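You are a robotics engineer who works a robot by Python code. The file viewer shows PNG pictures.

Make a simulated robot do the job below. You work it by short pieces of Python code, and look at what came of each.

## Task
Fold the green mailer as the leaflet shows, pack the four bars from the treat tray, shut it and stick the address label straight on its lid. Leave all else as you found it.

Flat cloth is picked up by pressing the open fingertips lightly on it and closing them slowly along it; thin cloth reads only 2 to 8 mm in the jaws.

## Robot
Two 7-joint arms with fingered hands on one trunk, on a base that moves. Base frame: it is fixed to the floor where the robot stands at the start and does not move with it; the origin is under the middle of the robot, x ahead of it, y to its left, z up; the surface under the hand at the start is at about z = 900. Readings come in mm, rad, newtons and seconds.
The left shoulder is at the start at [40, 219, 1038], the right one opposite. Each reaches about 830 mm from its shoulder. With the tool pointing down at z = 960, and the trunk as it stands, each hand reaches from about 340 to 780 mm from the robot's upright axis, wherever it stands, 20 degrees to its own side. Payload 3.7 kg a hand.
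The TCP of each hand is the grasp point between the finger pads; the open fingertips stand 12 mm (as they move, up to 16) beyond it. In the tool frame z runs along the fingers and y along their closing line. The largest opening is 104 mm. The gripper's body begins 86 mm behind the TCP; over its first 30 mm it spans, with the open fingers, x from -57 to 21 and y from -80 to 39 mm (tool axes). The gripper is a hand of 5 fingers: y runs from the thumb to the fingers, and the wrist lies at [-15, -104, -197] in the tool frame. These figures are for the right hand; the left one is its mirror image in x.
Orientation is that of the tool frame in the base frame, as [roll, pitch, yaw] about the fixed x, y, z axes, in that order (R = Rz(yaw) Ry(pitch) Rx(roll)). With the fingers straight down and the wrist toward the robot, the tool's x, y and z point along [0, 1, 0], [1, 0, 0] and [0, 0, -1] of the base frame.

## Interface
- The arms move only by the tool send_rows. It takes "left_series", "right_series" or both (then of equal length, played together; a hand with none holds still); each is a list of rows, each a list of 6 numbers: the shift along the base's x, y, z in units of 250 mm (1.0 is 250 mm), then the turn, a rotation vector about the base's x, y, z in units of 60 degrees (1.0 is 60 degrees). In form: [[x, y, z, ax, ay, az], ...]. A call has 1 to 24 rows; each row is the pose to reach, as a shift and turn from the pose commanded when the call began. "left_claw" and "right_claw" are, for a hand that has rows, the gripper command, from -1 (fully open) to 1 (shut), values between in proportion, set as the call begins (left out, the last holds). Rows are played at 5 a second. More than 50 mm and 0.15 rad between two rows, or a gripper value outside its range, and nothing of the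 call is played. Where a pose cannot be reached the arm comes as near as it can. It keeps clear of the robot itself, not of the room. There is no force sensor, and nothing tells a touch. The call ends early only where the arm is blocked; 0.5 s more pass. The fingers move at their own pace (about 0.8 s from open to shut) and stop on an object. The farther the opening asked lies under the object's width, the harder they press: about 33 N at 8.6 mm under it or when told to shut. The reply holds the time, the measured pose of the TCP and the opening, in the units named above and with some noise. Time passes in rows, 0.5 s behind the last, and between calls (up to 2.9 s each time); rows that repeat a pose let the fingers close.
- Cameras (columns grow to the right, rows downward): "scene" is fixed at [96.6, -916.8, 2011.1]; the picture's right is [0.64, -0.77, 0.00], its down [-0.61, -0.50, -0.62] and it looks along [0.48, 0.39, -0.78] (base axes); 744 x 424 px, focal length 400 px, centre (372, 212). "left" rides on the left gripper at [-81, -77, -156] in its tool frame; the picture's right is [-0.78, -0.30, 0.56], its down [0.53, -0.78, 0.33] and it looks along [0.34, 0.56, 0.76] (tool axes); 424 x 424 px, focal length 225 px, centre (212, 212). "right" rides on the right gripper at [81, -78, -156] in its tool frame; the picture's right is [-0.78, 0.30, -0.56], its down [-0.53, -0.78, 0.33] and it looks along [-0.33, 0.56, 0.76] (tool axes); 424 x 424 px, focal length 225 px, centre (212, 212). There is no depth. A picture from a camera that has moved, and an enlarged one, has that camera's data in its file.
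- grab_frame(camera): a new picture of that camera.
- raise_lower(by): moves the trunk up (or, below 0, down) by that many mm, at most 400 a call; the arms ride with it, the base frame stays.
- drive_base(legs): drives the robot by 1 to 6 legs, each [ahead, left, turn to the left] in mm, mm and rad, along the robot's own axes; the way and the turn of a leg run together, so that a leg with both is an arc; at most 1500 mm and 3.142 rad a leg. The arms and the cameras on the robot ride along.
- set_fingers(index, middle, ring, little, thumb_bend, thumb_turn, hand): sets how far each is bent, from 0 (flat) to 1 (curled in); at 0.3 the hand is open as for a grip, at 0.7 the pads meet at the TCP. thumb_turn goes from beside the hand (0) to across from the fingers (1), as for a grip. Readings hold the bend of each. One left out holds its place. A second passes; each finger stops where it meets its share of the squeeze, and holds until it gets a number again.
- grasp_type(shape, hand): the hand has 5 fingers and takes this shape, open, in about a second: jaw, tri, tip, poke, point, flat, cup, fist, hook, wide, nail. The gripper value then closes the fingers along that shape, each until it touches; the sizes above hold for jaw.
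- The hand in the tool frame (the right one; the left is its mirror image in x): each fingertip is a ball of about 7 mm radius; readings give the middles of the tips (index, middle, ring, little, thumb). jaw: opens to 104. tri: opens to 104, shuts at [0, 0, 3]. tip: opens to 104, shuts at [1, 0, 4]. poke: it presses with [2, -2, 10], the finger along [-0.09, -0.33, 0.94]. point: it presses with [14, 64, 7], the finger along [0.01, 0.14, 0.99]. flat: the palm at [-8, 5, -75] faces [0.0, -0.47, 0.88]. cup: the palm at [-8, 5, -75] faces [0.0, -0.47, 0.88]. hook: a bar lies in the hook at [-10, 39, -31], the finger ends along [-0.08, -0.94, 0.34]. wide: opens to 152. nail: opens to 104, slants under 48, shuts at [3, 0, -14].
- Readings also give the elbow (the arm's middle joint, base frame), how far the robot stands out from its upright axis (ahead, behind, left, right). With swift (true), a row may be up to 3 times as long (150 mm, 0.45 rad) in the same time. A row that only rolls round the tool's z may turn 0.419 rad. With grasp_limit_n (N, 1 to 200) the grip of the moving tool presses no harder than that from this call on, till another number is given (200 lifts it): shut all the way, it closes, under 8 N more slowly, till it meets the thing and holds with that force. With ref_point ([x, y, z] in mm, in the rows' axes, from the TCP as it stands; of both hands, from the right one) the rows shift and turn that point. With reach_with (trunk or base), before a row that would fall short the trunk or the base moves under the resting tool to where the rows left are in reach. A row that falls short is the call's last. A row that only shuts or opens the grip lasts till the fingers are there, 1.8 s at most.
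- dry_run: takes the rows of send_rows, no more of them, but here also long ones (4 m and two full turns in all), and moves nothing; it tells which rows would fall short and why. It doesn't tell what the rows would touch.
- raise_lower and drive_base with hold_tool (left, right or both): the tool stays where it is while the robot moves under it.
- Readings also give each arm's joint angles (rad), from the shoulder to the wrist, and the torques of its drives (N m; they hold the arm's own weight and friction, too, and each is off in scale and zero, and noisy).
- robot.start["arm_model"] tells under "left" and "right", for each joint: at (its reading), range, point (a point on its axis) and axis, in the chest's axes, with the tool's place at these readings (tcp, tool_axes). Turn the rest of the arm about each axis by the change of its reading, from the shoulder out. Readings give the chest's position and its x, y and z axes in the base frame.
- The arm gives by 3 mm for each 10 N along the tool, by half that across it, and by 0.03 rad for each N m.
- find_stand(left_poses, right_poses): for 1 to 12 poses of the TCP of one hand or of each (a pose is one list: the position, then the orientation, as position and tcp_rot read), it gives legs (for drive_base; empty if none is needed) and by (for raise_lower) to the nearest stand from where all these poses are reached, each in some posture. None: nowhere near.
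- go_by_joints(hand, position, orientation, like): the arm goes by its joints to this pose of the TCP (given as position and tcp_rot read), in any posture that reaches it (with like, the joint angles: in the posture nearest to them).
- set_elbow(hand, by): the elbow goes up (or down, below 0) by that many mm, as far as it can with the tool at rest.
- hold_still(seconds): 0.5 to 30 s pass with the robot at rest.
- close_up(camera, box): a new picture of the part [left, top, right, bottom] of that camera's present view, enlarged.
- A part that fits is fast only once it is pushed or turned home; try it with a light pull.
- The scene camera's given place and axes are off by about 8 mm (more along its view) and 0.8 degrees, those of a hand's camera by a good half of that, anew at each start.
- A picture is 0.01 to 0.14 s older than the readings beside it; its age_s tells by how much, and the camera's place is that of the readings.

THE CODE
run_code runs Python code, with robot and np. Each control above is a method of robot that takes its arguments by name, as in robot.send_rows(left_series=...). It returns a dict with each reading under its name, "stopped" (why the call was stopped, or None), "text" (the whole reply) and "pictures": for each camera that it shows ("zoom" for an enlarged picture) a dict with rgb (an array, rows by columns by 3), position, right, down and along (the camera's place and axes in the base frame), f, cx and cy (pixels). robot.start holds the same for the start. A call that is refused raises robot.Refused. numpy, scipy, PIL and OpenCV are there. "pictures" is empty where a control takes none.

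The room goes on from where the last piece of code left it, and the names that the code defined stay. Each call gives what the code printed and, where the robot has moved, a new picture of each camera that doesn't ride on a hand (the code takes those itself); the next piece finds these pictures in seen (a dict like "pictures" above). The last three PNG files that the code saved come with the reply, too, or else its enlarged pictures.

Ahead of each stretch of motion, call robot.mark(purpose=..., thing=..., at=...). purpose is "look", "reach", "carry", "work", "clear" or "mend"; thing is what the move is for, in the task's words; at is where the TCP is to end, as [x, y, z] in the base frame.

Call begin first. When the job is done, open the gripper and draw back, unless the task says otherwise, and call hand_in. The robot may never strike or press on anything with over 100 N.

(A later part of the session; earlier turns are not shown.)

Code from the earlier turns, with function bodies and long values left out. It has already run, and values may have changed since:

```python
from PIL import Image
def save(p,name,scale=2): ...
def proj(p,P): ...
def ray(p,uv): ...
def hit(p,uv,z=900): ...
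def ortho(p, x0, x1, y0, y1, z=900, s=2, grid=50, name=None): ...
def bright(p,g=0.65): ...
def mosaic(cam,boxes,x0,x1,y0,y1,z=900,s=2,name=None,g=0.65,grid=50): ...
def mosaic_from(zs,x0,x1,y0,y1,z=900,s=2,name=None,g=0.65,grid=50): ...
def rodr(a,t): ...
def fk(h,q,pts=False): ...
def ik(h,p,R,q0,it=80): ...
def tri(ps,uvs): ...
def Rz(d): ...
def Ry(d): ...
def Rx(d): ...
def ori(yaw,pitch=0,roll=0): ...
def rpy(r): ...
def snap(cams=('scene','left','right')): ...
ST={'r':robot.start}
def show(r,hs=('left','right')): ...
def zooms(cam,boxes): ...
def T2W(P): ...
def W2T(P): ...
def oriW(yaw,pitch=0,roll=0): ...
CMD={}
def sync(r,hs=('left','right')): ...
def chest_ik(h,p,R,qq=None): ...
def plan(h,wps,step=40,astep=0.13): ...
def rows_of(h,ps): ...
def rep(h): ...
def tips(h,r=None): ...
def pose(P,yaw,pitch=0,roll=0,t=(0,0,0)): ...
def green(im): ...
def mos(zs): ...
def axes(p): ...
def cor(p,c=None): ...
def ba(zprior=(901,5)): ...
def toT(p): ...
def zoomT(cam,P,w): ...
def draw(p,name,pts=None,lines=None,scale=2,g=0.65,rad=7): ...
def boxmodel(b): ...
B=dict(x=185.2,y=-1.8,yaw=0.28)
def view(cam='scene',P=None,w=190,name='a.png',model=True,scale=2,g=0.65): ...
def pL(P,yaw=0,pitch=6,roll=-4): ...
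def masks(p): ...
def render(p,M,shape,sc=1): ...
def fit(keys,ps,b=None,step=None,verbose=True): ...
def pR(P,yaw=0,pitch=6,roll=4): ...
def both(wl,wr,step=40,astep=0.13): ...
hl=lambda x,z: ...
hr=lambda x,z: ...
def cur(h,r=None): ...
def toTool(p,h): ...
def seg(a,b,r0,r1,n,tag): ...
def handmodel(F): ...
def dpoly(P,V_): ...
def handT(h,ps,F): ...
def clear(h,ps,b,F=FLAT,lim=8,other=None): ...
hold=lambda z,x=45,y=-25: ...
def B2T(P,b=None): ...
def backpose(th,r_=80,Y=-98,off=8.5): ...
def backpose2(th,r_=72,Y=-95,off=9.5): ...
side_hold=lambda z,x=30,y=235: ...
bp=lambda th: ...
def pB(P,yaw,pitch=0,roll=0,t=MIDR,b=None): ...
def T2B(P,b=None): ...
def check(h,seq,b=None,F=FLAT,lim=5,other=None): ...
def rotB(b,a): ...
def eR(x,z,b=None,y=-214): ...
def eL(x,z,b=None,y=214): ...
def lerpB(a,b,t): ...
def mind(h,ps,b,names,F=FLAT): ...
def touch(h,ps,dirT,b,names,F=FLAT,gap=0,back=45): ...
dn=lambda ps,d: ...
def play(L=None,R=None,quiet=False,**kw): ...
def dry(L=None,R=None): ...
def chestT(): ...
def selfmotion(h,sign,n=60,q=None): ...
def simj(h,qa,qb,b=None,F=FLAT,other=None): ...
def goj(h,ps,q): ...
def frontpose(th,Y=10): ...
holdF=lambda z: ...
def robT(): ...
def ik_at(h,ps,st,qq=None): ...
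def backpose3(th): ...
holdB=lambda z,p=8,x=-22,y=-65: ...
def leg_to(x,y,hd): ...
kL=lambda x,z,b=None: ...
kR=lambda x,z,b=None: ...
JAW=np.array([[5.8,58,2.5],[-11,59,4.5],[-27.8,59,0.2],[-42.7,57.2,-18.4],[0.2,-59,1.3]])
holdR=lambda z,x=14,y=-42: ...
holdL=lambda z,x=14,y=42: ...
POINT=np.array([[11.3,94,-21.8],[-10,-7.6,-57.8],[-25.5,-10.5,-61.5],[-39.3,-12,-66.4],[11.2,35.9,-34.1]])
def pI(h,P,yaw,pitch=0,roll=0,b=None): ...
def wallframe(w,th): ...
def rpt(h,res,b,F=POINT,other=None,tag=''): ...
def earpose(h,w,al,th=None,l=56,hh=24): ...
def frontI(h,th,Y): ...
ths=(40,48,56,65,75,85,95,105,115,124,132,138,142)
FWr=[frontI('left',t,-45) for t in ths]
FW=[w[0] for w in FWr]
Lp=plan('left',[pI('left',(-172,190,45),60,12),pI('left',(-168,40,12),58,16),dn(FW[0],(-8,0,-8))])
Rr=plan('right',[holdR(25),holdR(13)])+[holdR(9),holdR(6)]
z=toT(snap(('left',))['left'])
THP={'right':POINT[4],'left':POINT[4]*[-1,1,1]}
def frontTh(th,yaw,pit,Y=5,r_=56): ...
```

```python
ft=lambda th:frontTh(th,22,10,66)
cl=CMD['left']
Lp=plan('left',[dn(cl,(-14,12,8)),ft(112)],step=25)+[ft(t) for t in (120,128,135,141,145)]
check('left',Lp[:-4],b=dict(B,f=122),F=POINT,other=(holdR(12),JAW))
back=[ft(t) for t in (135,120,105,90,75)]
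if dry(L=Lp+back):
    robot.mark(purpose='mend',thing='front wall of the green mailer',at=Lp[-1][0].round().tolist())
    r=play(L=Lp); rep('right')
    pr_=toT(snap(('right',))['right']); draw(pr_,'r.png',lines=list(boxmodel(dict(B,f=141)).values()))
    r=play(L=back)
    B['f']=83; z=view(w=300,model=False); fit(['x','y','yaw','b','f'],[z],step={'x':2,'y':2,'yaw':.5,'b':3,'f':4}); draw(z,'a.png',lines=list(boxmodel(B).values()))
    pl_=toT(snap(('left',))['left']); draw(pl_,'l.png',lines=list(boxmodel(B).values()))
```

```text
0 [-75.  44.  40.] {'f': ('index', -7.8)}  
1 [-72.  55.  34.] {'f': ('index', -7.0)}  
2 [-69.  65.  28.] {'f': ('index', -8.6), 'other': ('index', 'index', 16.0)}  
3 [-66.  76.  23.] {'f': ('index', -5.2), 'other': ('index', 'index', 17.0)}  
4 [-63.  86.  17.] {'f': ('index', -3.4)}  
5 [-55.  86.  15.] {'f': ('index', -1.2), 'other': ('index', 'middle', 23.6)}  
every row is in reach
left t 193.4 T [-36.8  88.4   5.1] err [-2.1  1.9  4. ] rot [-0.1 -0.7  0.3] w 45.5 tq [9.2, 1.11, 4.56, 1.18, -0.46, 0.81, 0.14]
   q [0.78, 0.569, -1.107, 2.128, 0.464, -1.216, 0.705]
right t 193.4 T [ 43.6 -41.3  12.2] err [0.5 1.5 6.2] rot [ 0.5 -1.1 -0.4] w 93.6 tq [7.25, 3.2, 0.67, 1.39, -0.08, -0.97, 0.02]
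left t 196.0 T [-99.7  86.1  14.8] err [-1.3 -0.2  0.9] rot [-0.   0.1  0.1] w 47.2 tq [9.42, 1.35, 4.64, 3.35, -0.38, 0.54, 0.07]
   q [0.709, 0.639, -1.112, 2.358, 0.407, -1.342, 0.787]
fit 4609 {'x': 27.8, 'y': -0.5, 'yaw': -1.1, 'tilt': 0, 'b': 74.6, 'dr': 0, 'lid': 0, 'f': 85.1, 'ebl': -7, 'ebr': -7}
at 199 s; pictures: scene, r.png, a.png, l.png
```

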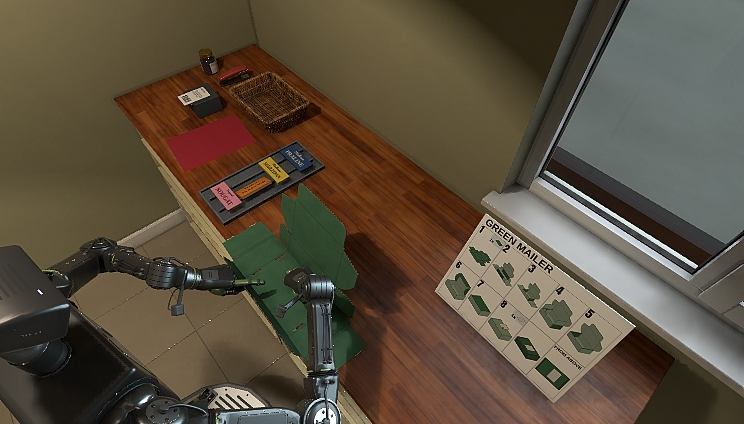

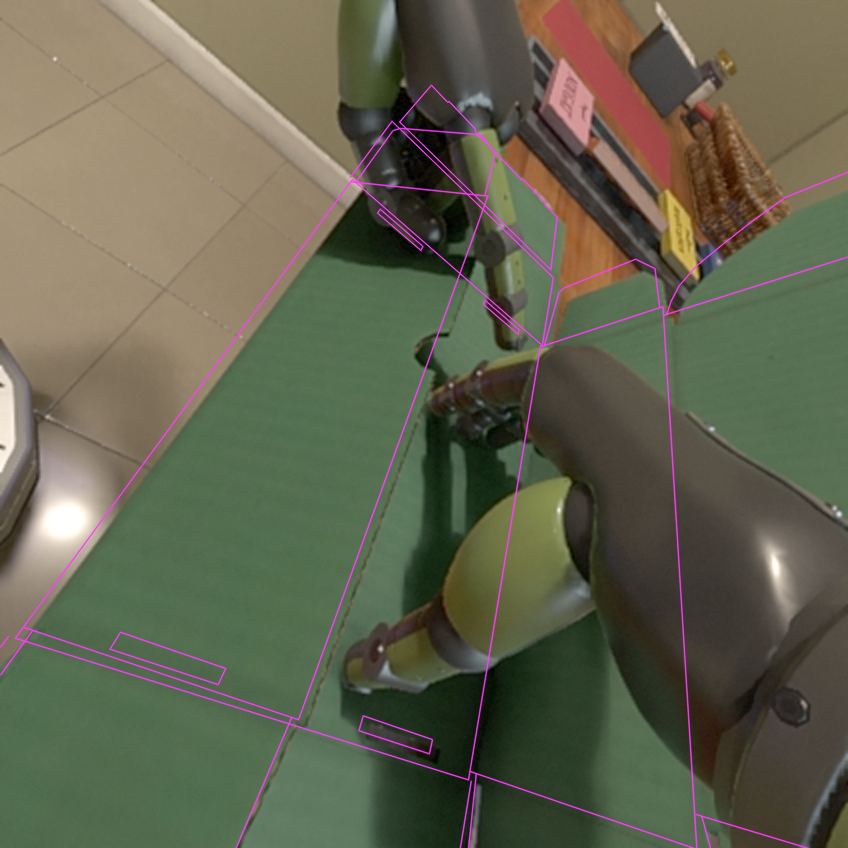

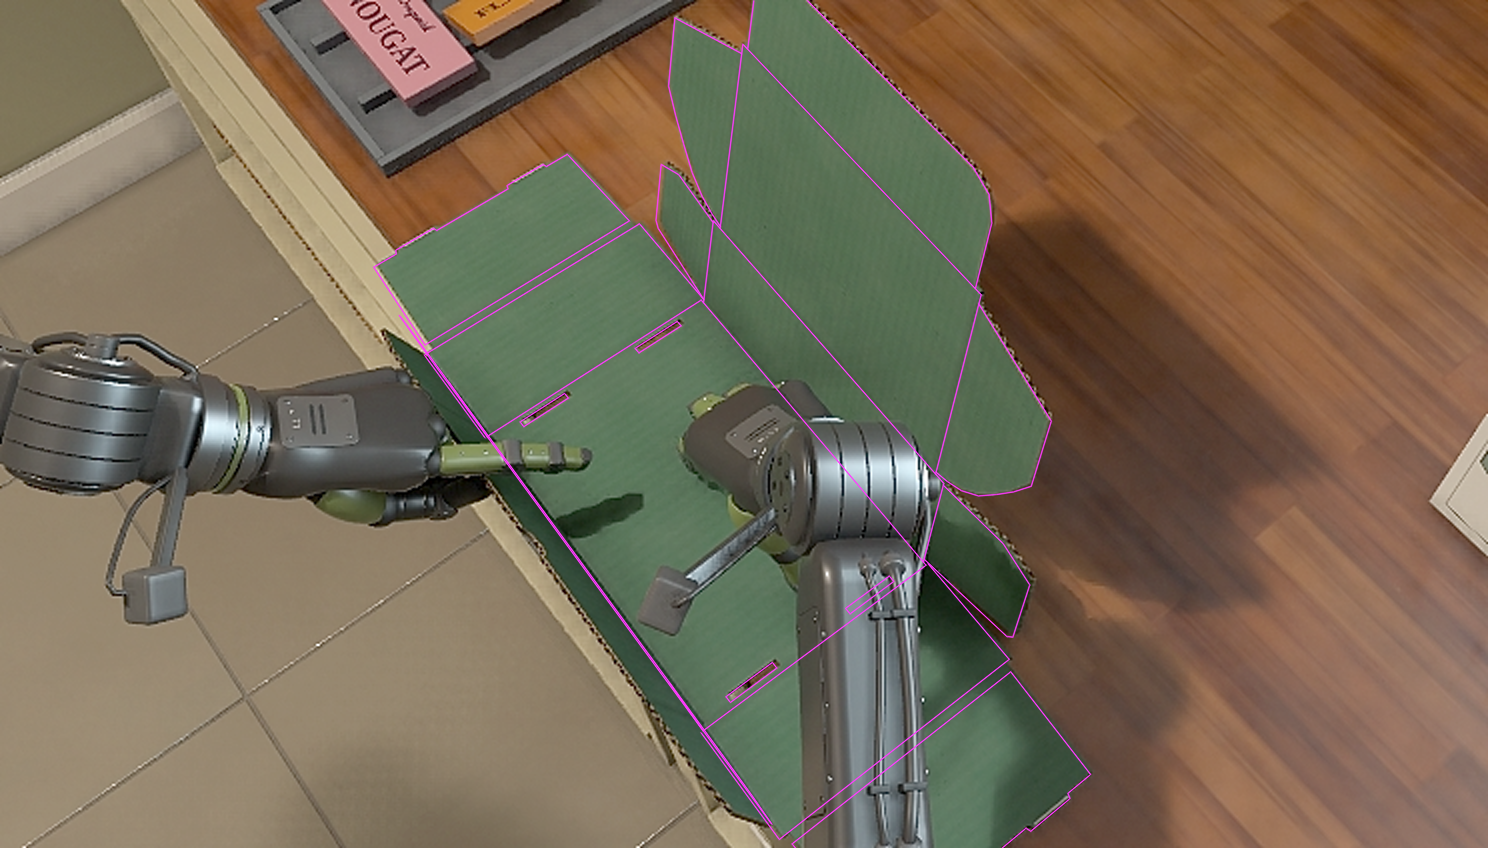

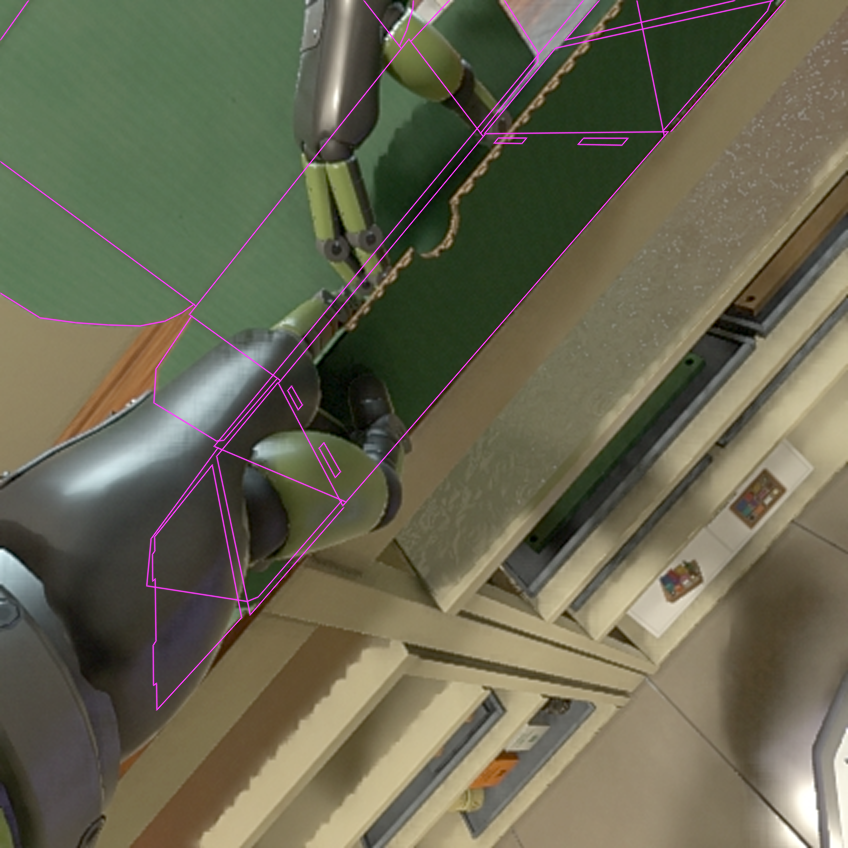

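```python
B.update(f=80,yaw=-0.8,x=27.5)
cl=CMD['left']
e0=earpose('left','f',-22,80)[0]
Lp=plan('left',[dn(cl,(0,5,30)),pI('left',(-95,150,112),40,8),pI('left',(-125,180,70),50,4),e0])
check('left',Lp,F=POINT)
if dry(L=Lp):
    robot.mark(purpose='reach',thing='left front ear of the green mailer',at=e0[0].round().tolist())
    r=play(L=Lp)
    z=view(w=300,model=False); pl_=toT(snap(('left',))['left']); pr_=toT(snap(('right',))['right'])
    for f0_ in (72,): B['f']=f0_; fit(['x','y','yaw','f'],[z],step={'x':1,'y':1,'yaw':.5,'f':4})
    draw(z,'a.png',lines=list(boxmodel(B).values()));draw(pl_,'l.png',lines=list(boxmodel(B).values()));draw(pr_,'r.png',lines=list(boxmodel(B).values()))
```

```text
0 [-98.  91.  44.] {'f': ('middle', 1.9)}  
every row is in reach
left t 203.7 T [-131.2  250.6   -0.9] err [0.7 0.4 0.4] rot [ 0.2  0.1 -0. ] w 45.0 tq [8.86, 6.0, 5.6, 2.76, 0.26, 0.65, 0.13]
   q [0.737, 1.164, -0.948, 2.124, 1.426, -0.972, -0.333]
fit 1398 {'x': 28.7, 'y': -0.3, 'yaw': -1.2, 'tilt': 0, 'b': 74.6, 'dr': 0, 'lid': 0, 'f': 76.2, 'ebl': -7, 'ebr': -7}
at 207 s; pictures: scene, a.png, l.png, r.png
```

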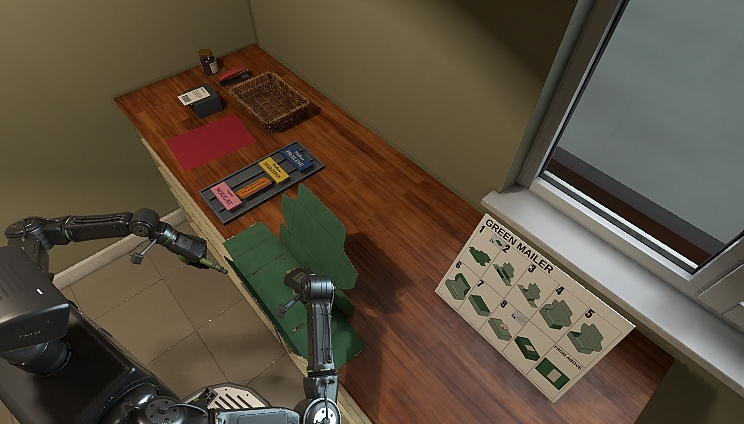

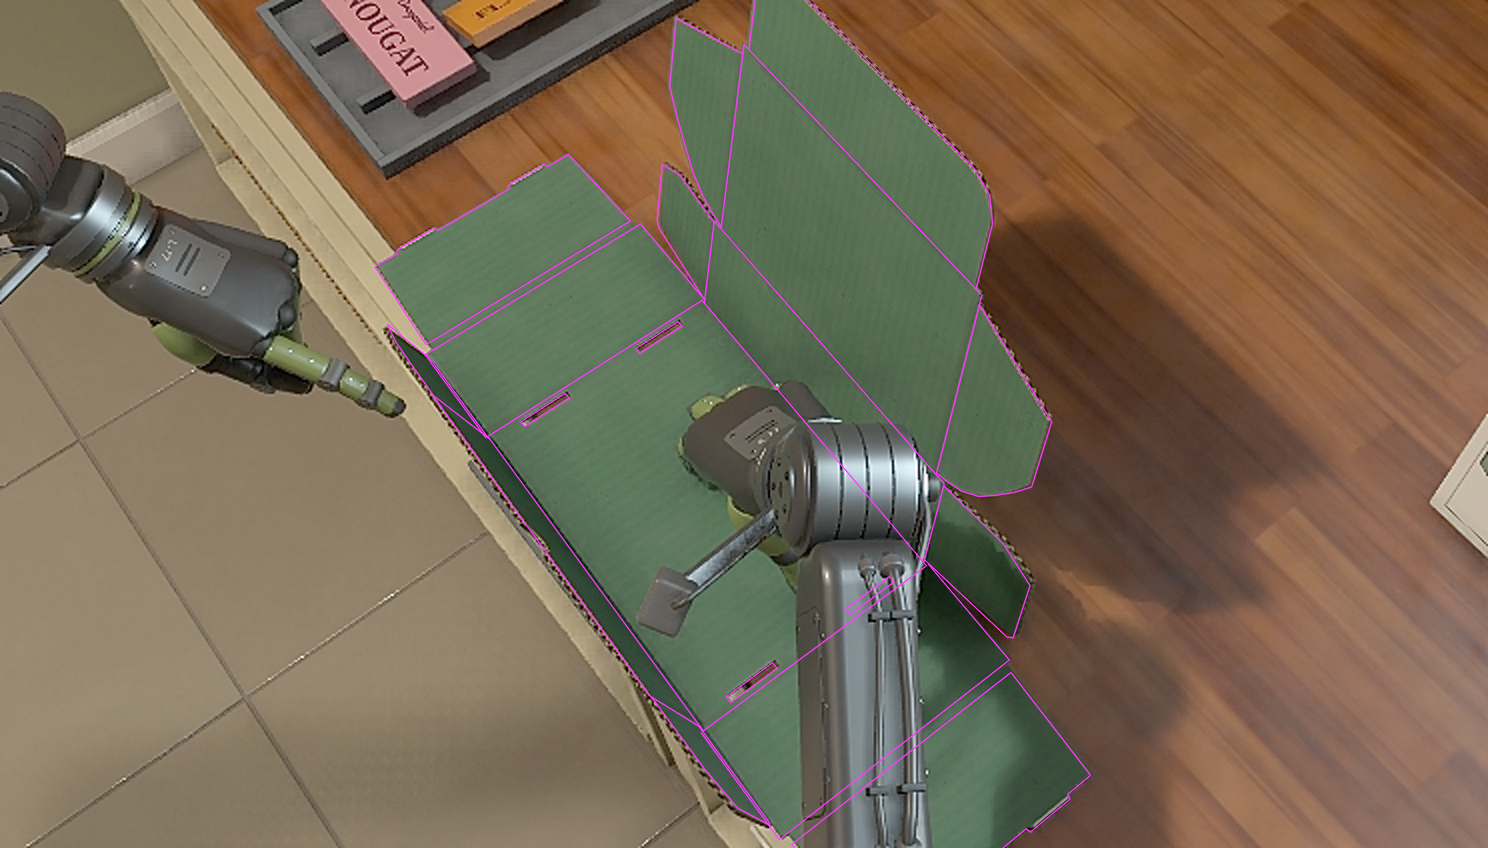

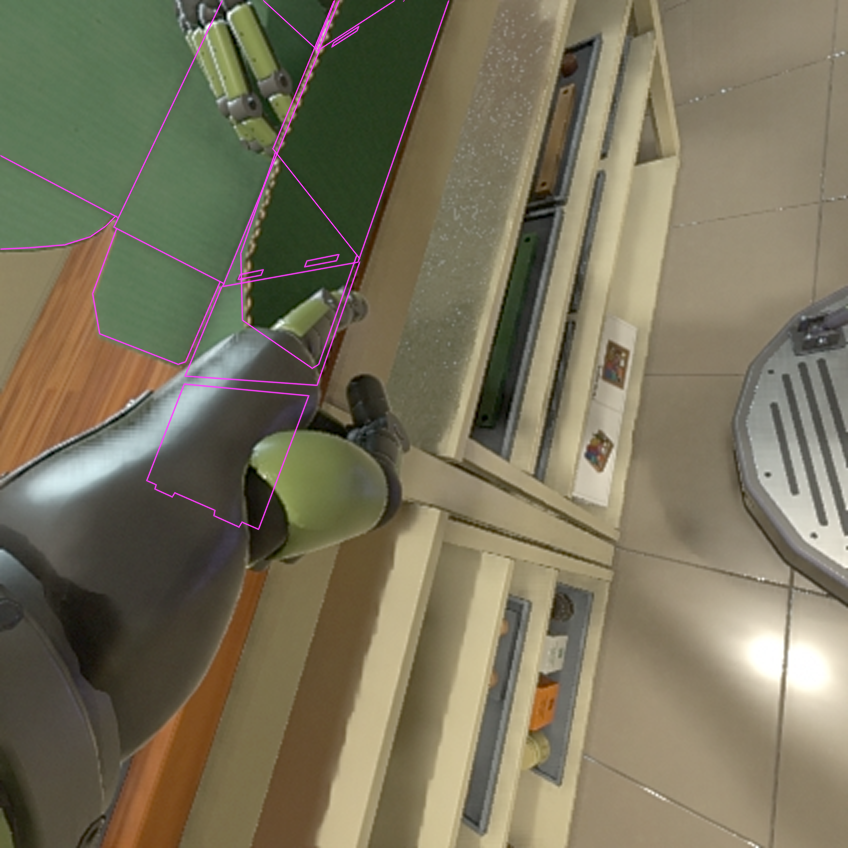

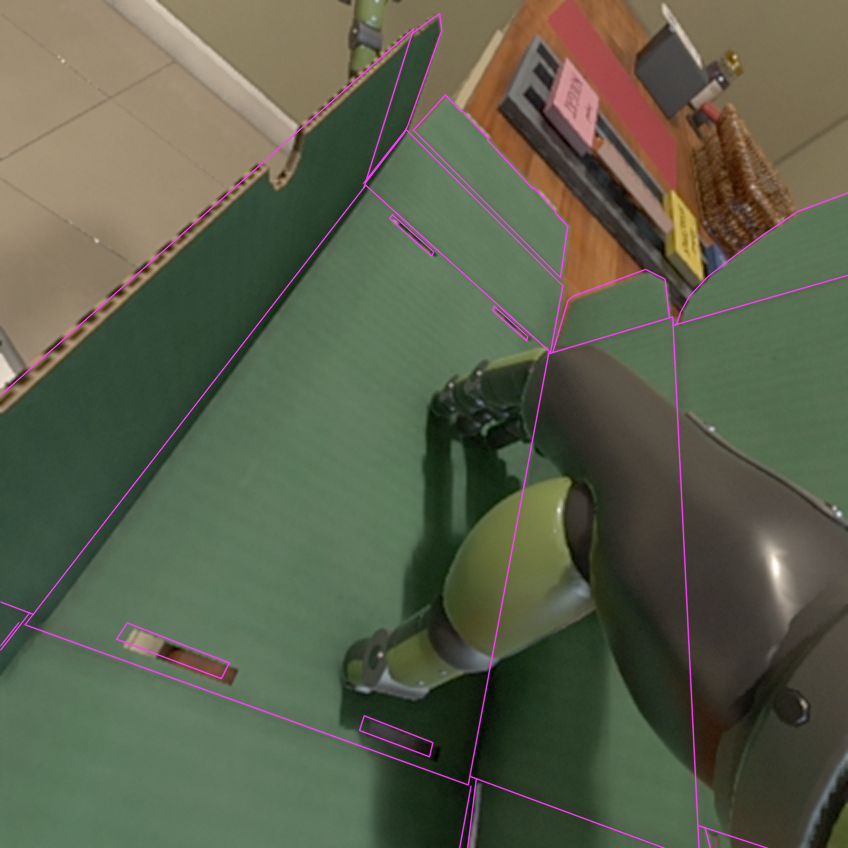

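```python
def earsweep(h,w,th=None,al=(-8,5,20,35,50,65,80,95,110,122,134,144,150)):
    return [earpose(h,w,a,th,l=57,hh=26)[0] for a in al]
ES=earsweep('left','f',77)
check('left',ES[3:],b=dict(B,efl=175),F=POINT,other=(holdR(12),JAW))
bk=earsweep('left','f',77,al=(135,118,100,82,66))
if dry(L=plan('left',[ES[0]])+ES[1:]+bk):
    robot.mark(purpose='work',thing='left front ear of the green mailer',at=ES[-1][0].round().tolist())
    r=play(L=plan('left',[ES[0]])+ES[1:]+[ES[-1]]*2)
    pr_=toT(snap(('right',))['right']); z=view(w=300,model=False)
    b1=dict(B,efl=143); draw(z,'b.png',lines=list(boxmodel(b1).values())); 
    r=play(L=bk)
    B['efl']=82; z=view(w=300,model=False); pr2=toT(snap(('right',))['right'])
    draw(z,'a.png',lines=list(boxmodel(B).values()))
    Image.fromarray(np.hstack([draw(pr_,None,lines=list(boxmodel(b1).values())),draw(pr2,None,lines=list(boxmodel(B).values()))])).save('r.png')
```

```text
every row is in reach
left t 212.4 T [ 17.7 165.   33.7] err [ 0.  -0.2  0.4] rot [0.2 0.1 0.2] w 51.3 tq [16.21, 0.48, 5.8, 2.46, 0.66, 0.09, 0.11]
   q [1.237, 0.354, -1.136, 1.248, 1.588, -1.63, -1.255]
left t 216.9 T [-20.  245.3  23.6] err [ 0.5 -0.8  0. ] rot [-0.1 -0.3  0.1] w 45.7 tq [14.55, 2.05, 6.41, 1.79, 0.67, 0.31, 0.1]
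   q [1.068, 0.737, -1.018, 1.555, 1.623, -1.368, -0.866]
at 219 s; pictures: scene, b.png, a.png, r.png
```

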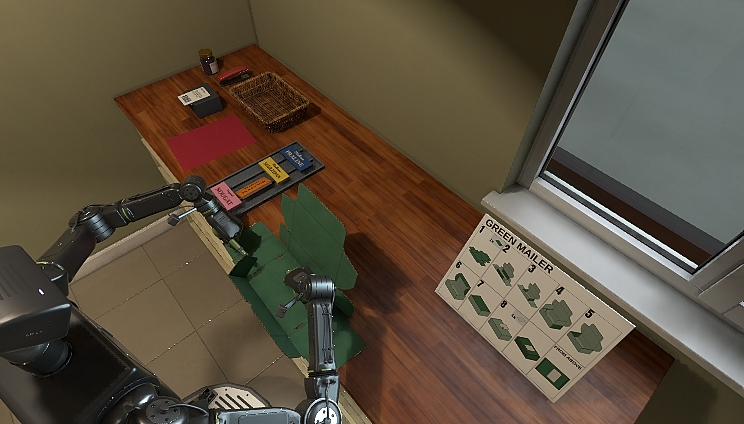

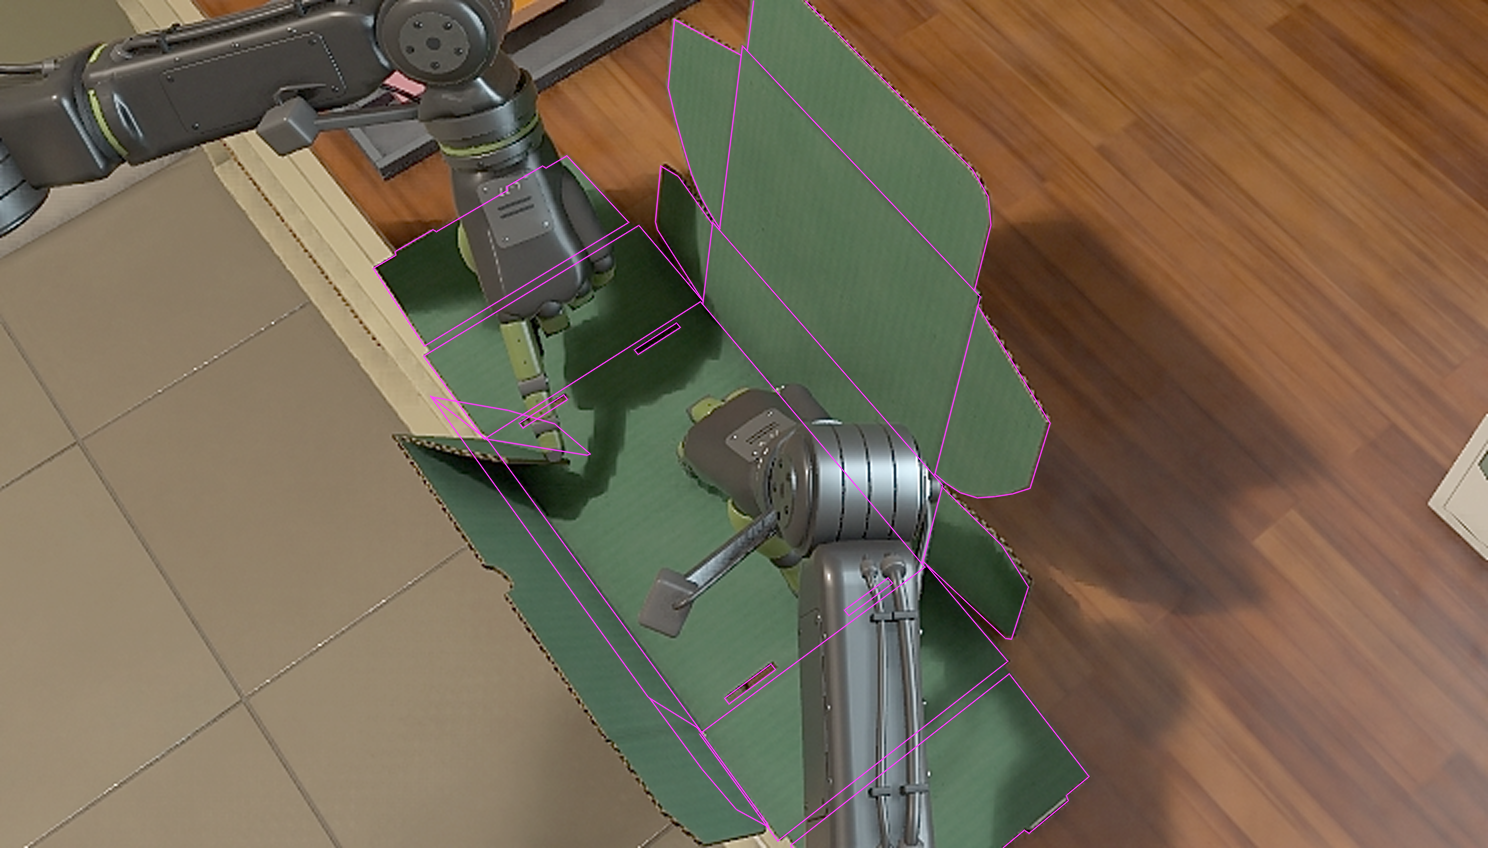

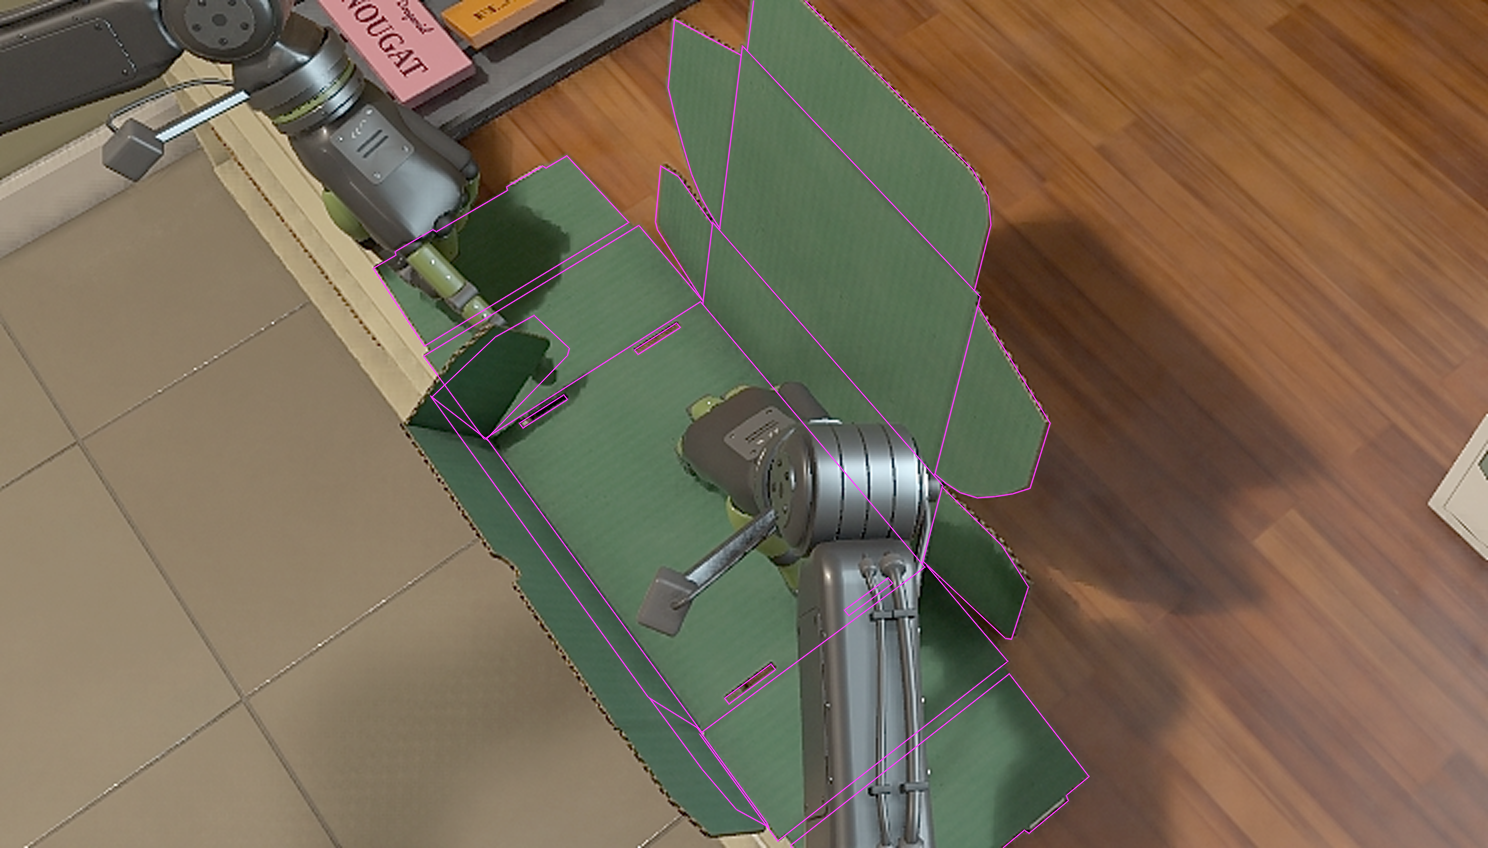

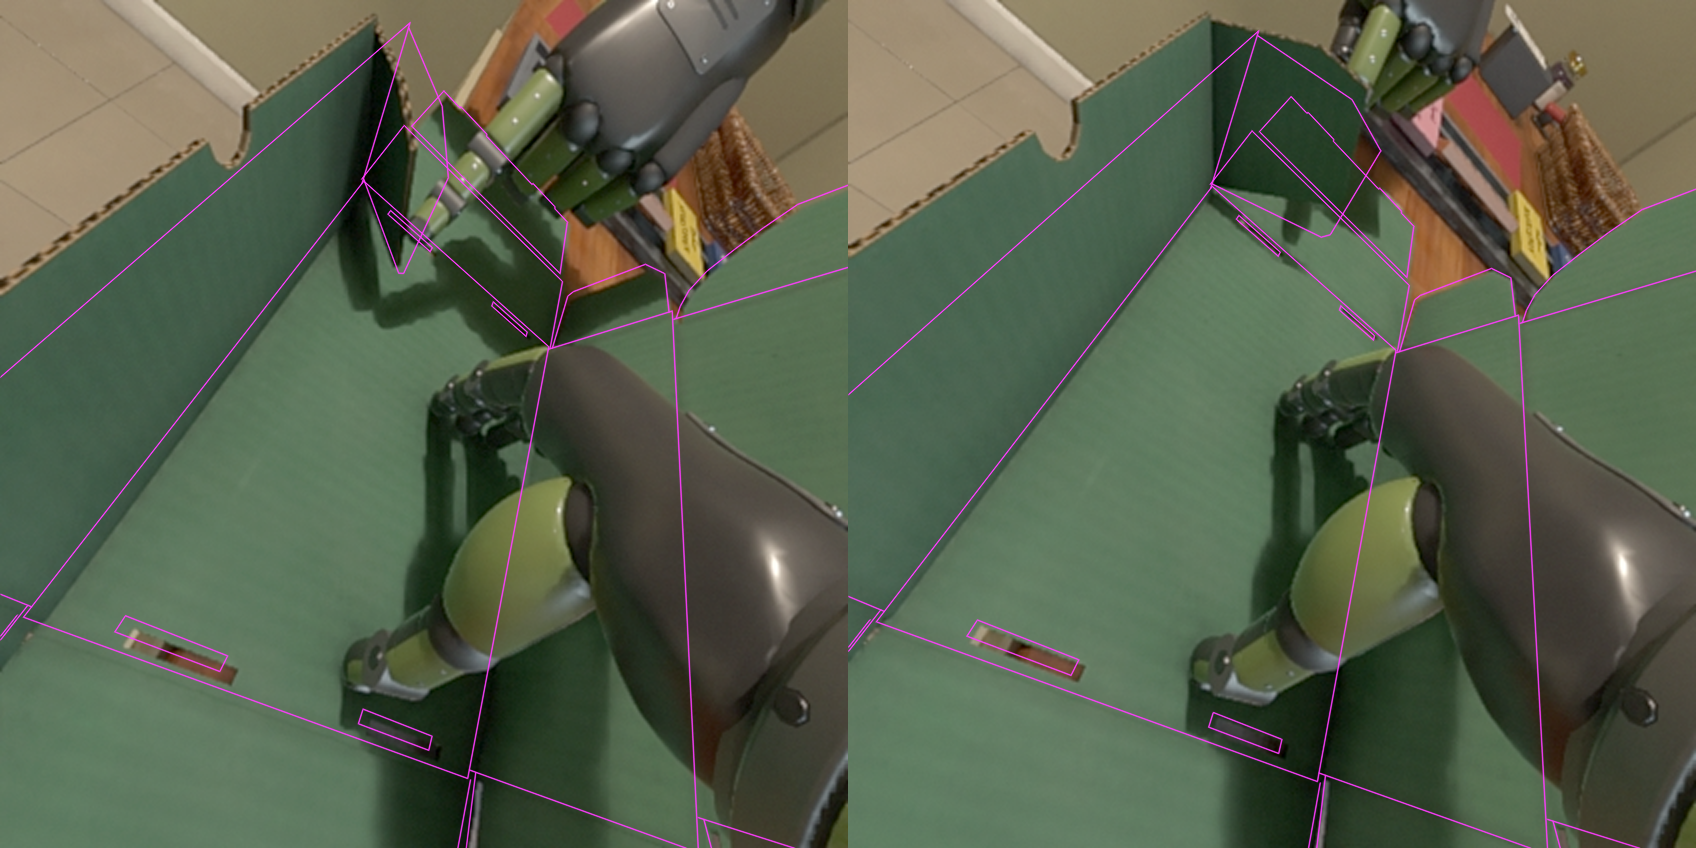

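```python
S=snap()
z=view('scene',name='a.png')
save(bright(S['left']['rgb']),'b.png') if False else None
import cv2
from PIL import Image
Image.fromarray(np.hstack([S['left']['rgb'],S['right']['rgb']])).resize((1696,848),Image.LANCZOS).save('b.png')
Image.fromarray(S['scene']['rgb']).resize((1488,848),Image.LANCZOS).save('c.png')
print(ST['r']['text'])
```

```text
time_s: 216.9
left_position: [374.3, -118.5, 923.6]
left_tcp_rot: [-3.068, -0.004, 0.125]
left_grip_width: 45.7
left_shape: fingers
left_bend: [0.0, 1.0, 1.0, 1.0, 1.0, 0.94]
left_fingertips: [[-11.9, 96.2, -24.1], [10.3, -7.2, -57.4], [23.9, -8.3, -67.1], [38.9, -9.1, -66.4], [-9.1, 36.7, -33.9]]
left_joint angles: [1.068, 0.737, -1.018, 1.555, 1.623, -1.368, -0.866]
left_joint torques: [14.55, 2.05, 6.41, 1.79, 0.67, 0.31, 0.1]
left_elbow: [126.8, 115.4, 1085.4]
right_position: [394.0, -411.9, 912.4]
right_tcp_rot: [3.112, 0.012, 2.957]
right_grip_width: 91.0
right_shape: jaw
right_bend: [0.31, 0.31, 0.3, 0.3, 0.38, 0.97]
right_fingertips: [[5.6, 58.8, 1.9], [-11.1, 58.1, 4.1], [-28.0, 59.0, 0.2], [-42.4, 57.9, -18.8], [1.0, -58.3, 1.0]]
right_joint angles: [0.829, 0.7, -0.785, 1.709, 1.405, -1.283, -0.592]
right_joint torques: [7.23, 3.15, 0.24, 0.42, -0.51, -0.5, 0.02]
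right_elbow: [174.1, -713.7, 1033.9]
left joints allow a turn about the tool's z of: [2.269, -3.491]
trunk travel left (down, up): [-431.0, 40.0]
robot x, y, heading: [-94.8, -326.6, 0.094]
stands out: [551.0, 322.0, 499.0, 492.0]
chest position: [-94.7, -324.7, 1194.0]
chest axes: [[0.9958, 0.0916, -0.0008], [-0.0916, 0.9958, -0.0006], [0.0008, 0.0007, 1.0]]
at 223 s; pictures: a.png, b.png, c.png
```

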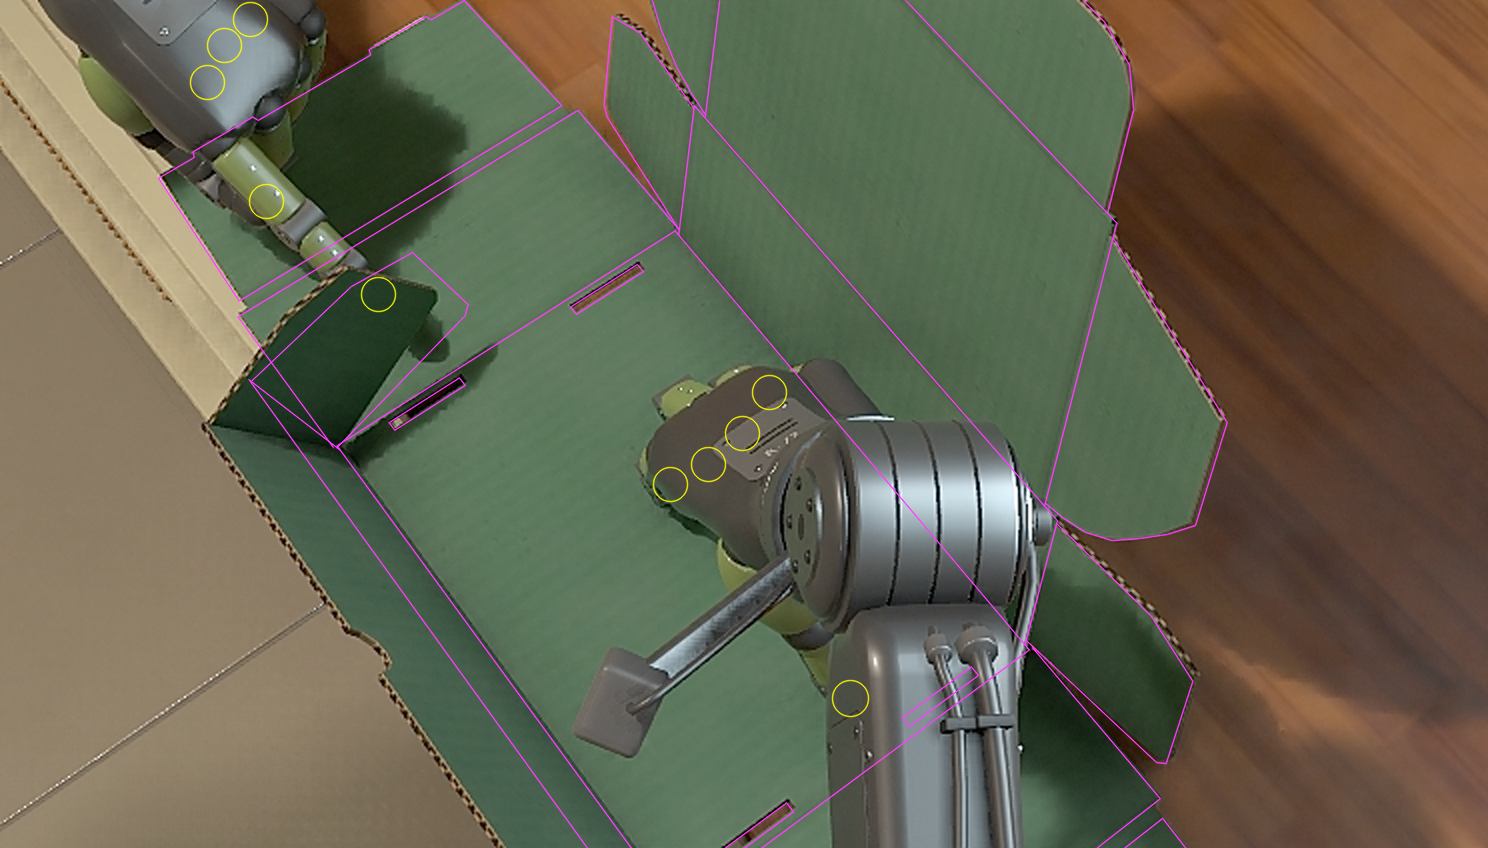

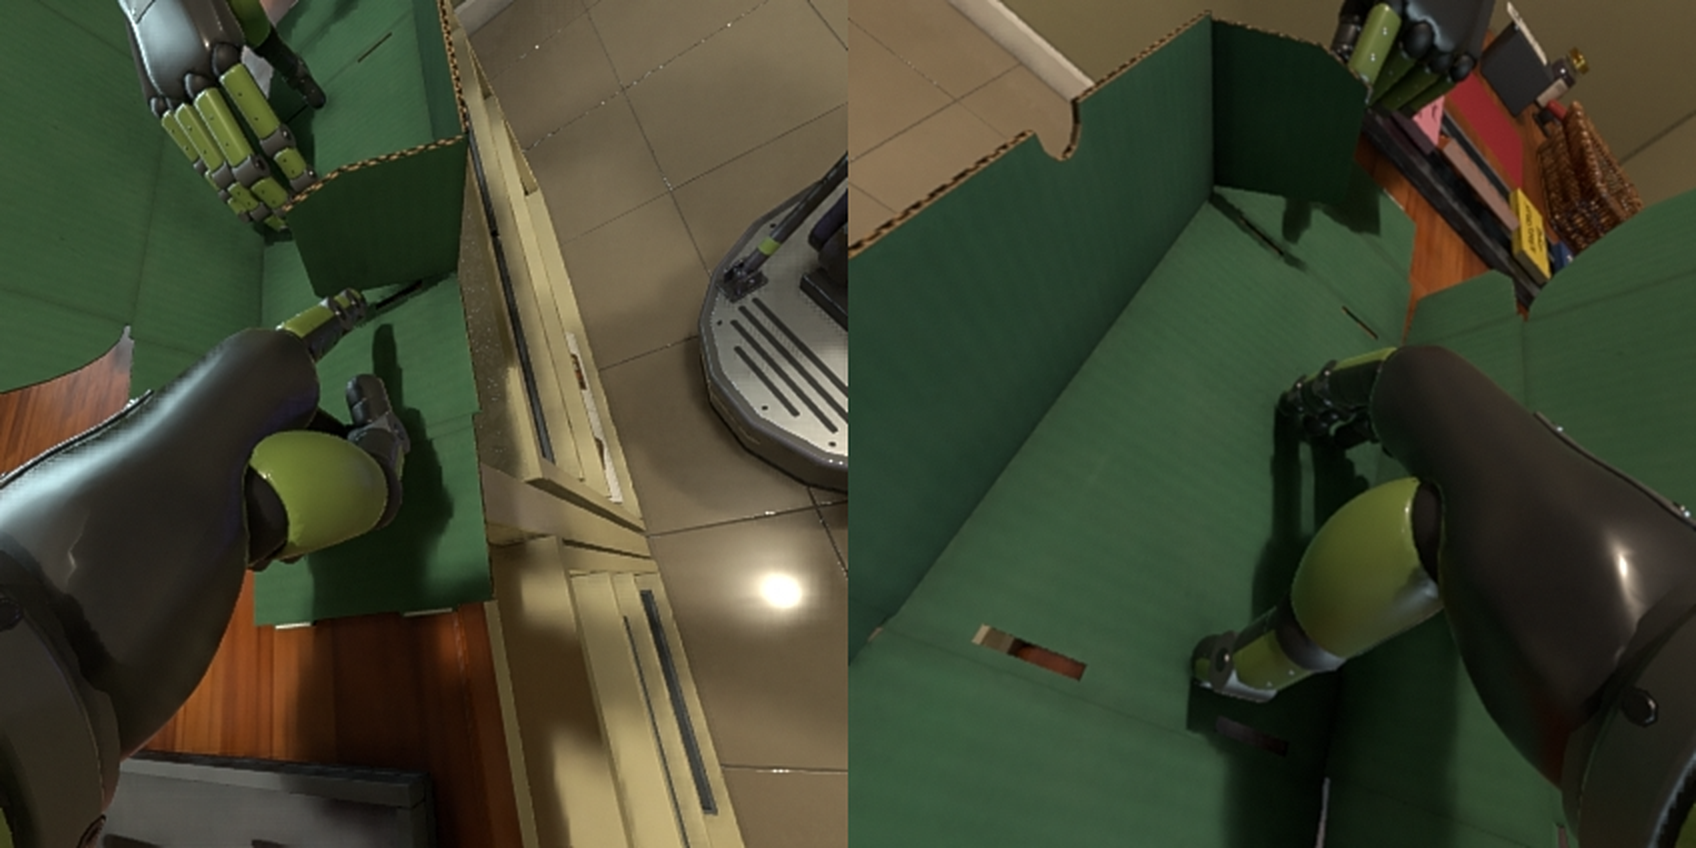

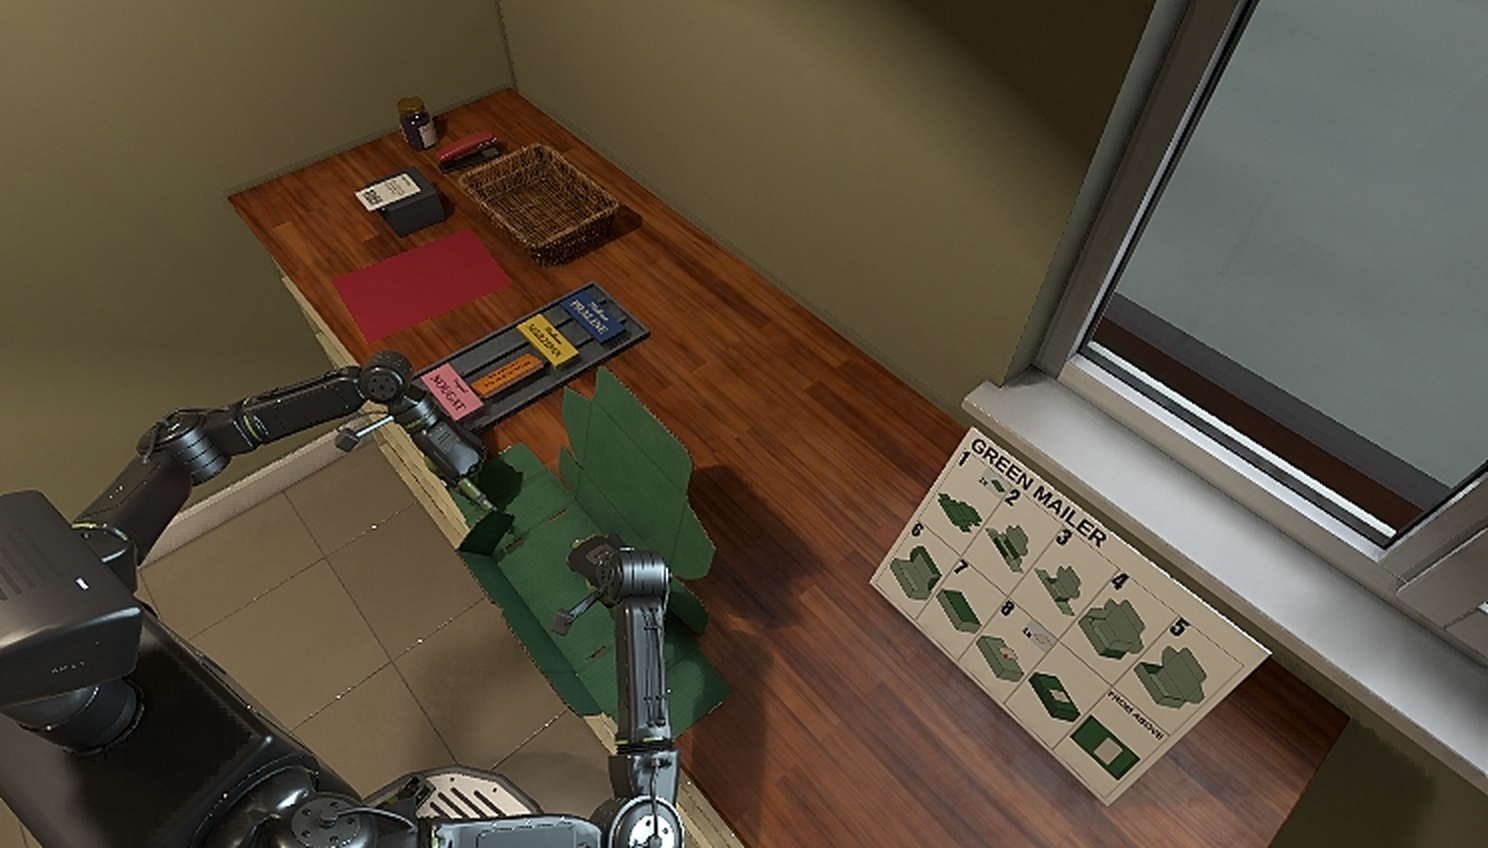

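```python
z=view('scene',w=230,name='a.png')
B['f']=55
fit(['f','efl','b','efr','x','y','yaw'],[z])
z=view('scene',w=230,name='a.png')
ims=[draw(toT(S[c]),None,pts=np.vstack([tips('left'),tips('right')]),lines=list(boxmodel(B).values())) for c in ('left','right')]
Image.fromarray(np.hstack(ims)).save('b.png')
```

```text
fit 1528 {'x': 29.3, 'y': -0.3, 'yaw': -1.2, 'tilt': 0, 'b': 75.2, 'dr': 0, 'lid': 0, 'f': 59.4, 'ebl': -7, 'ebr': -7, 'efl': 86.2, 'efr': -2.6}
at 228 s; pictures: a.png, b.png
```

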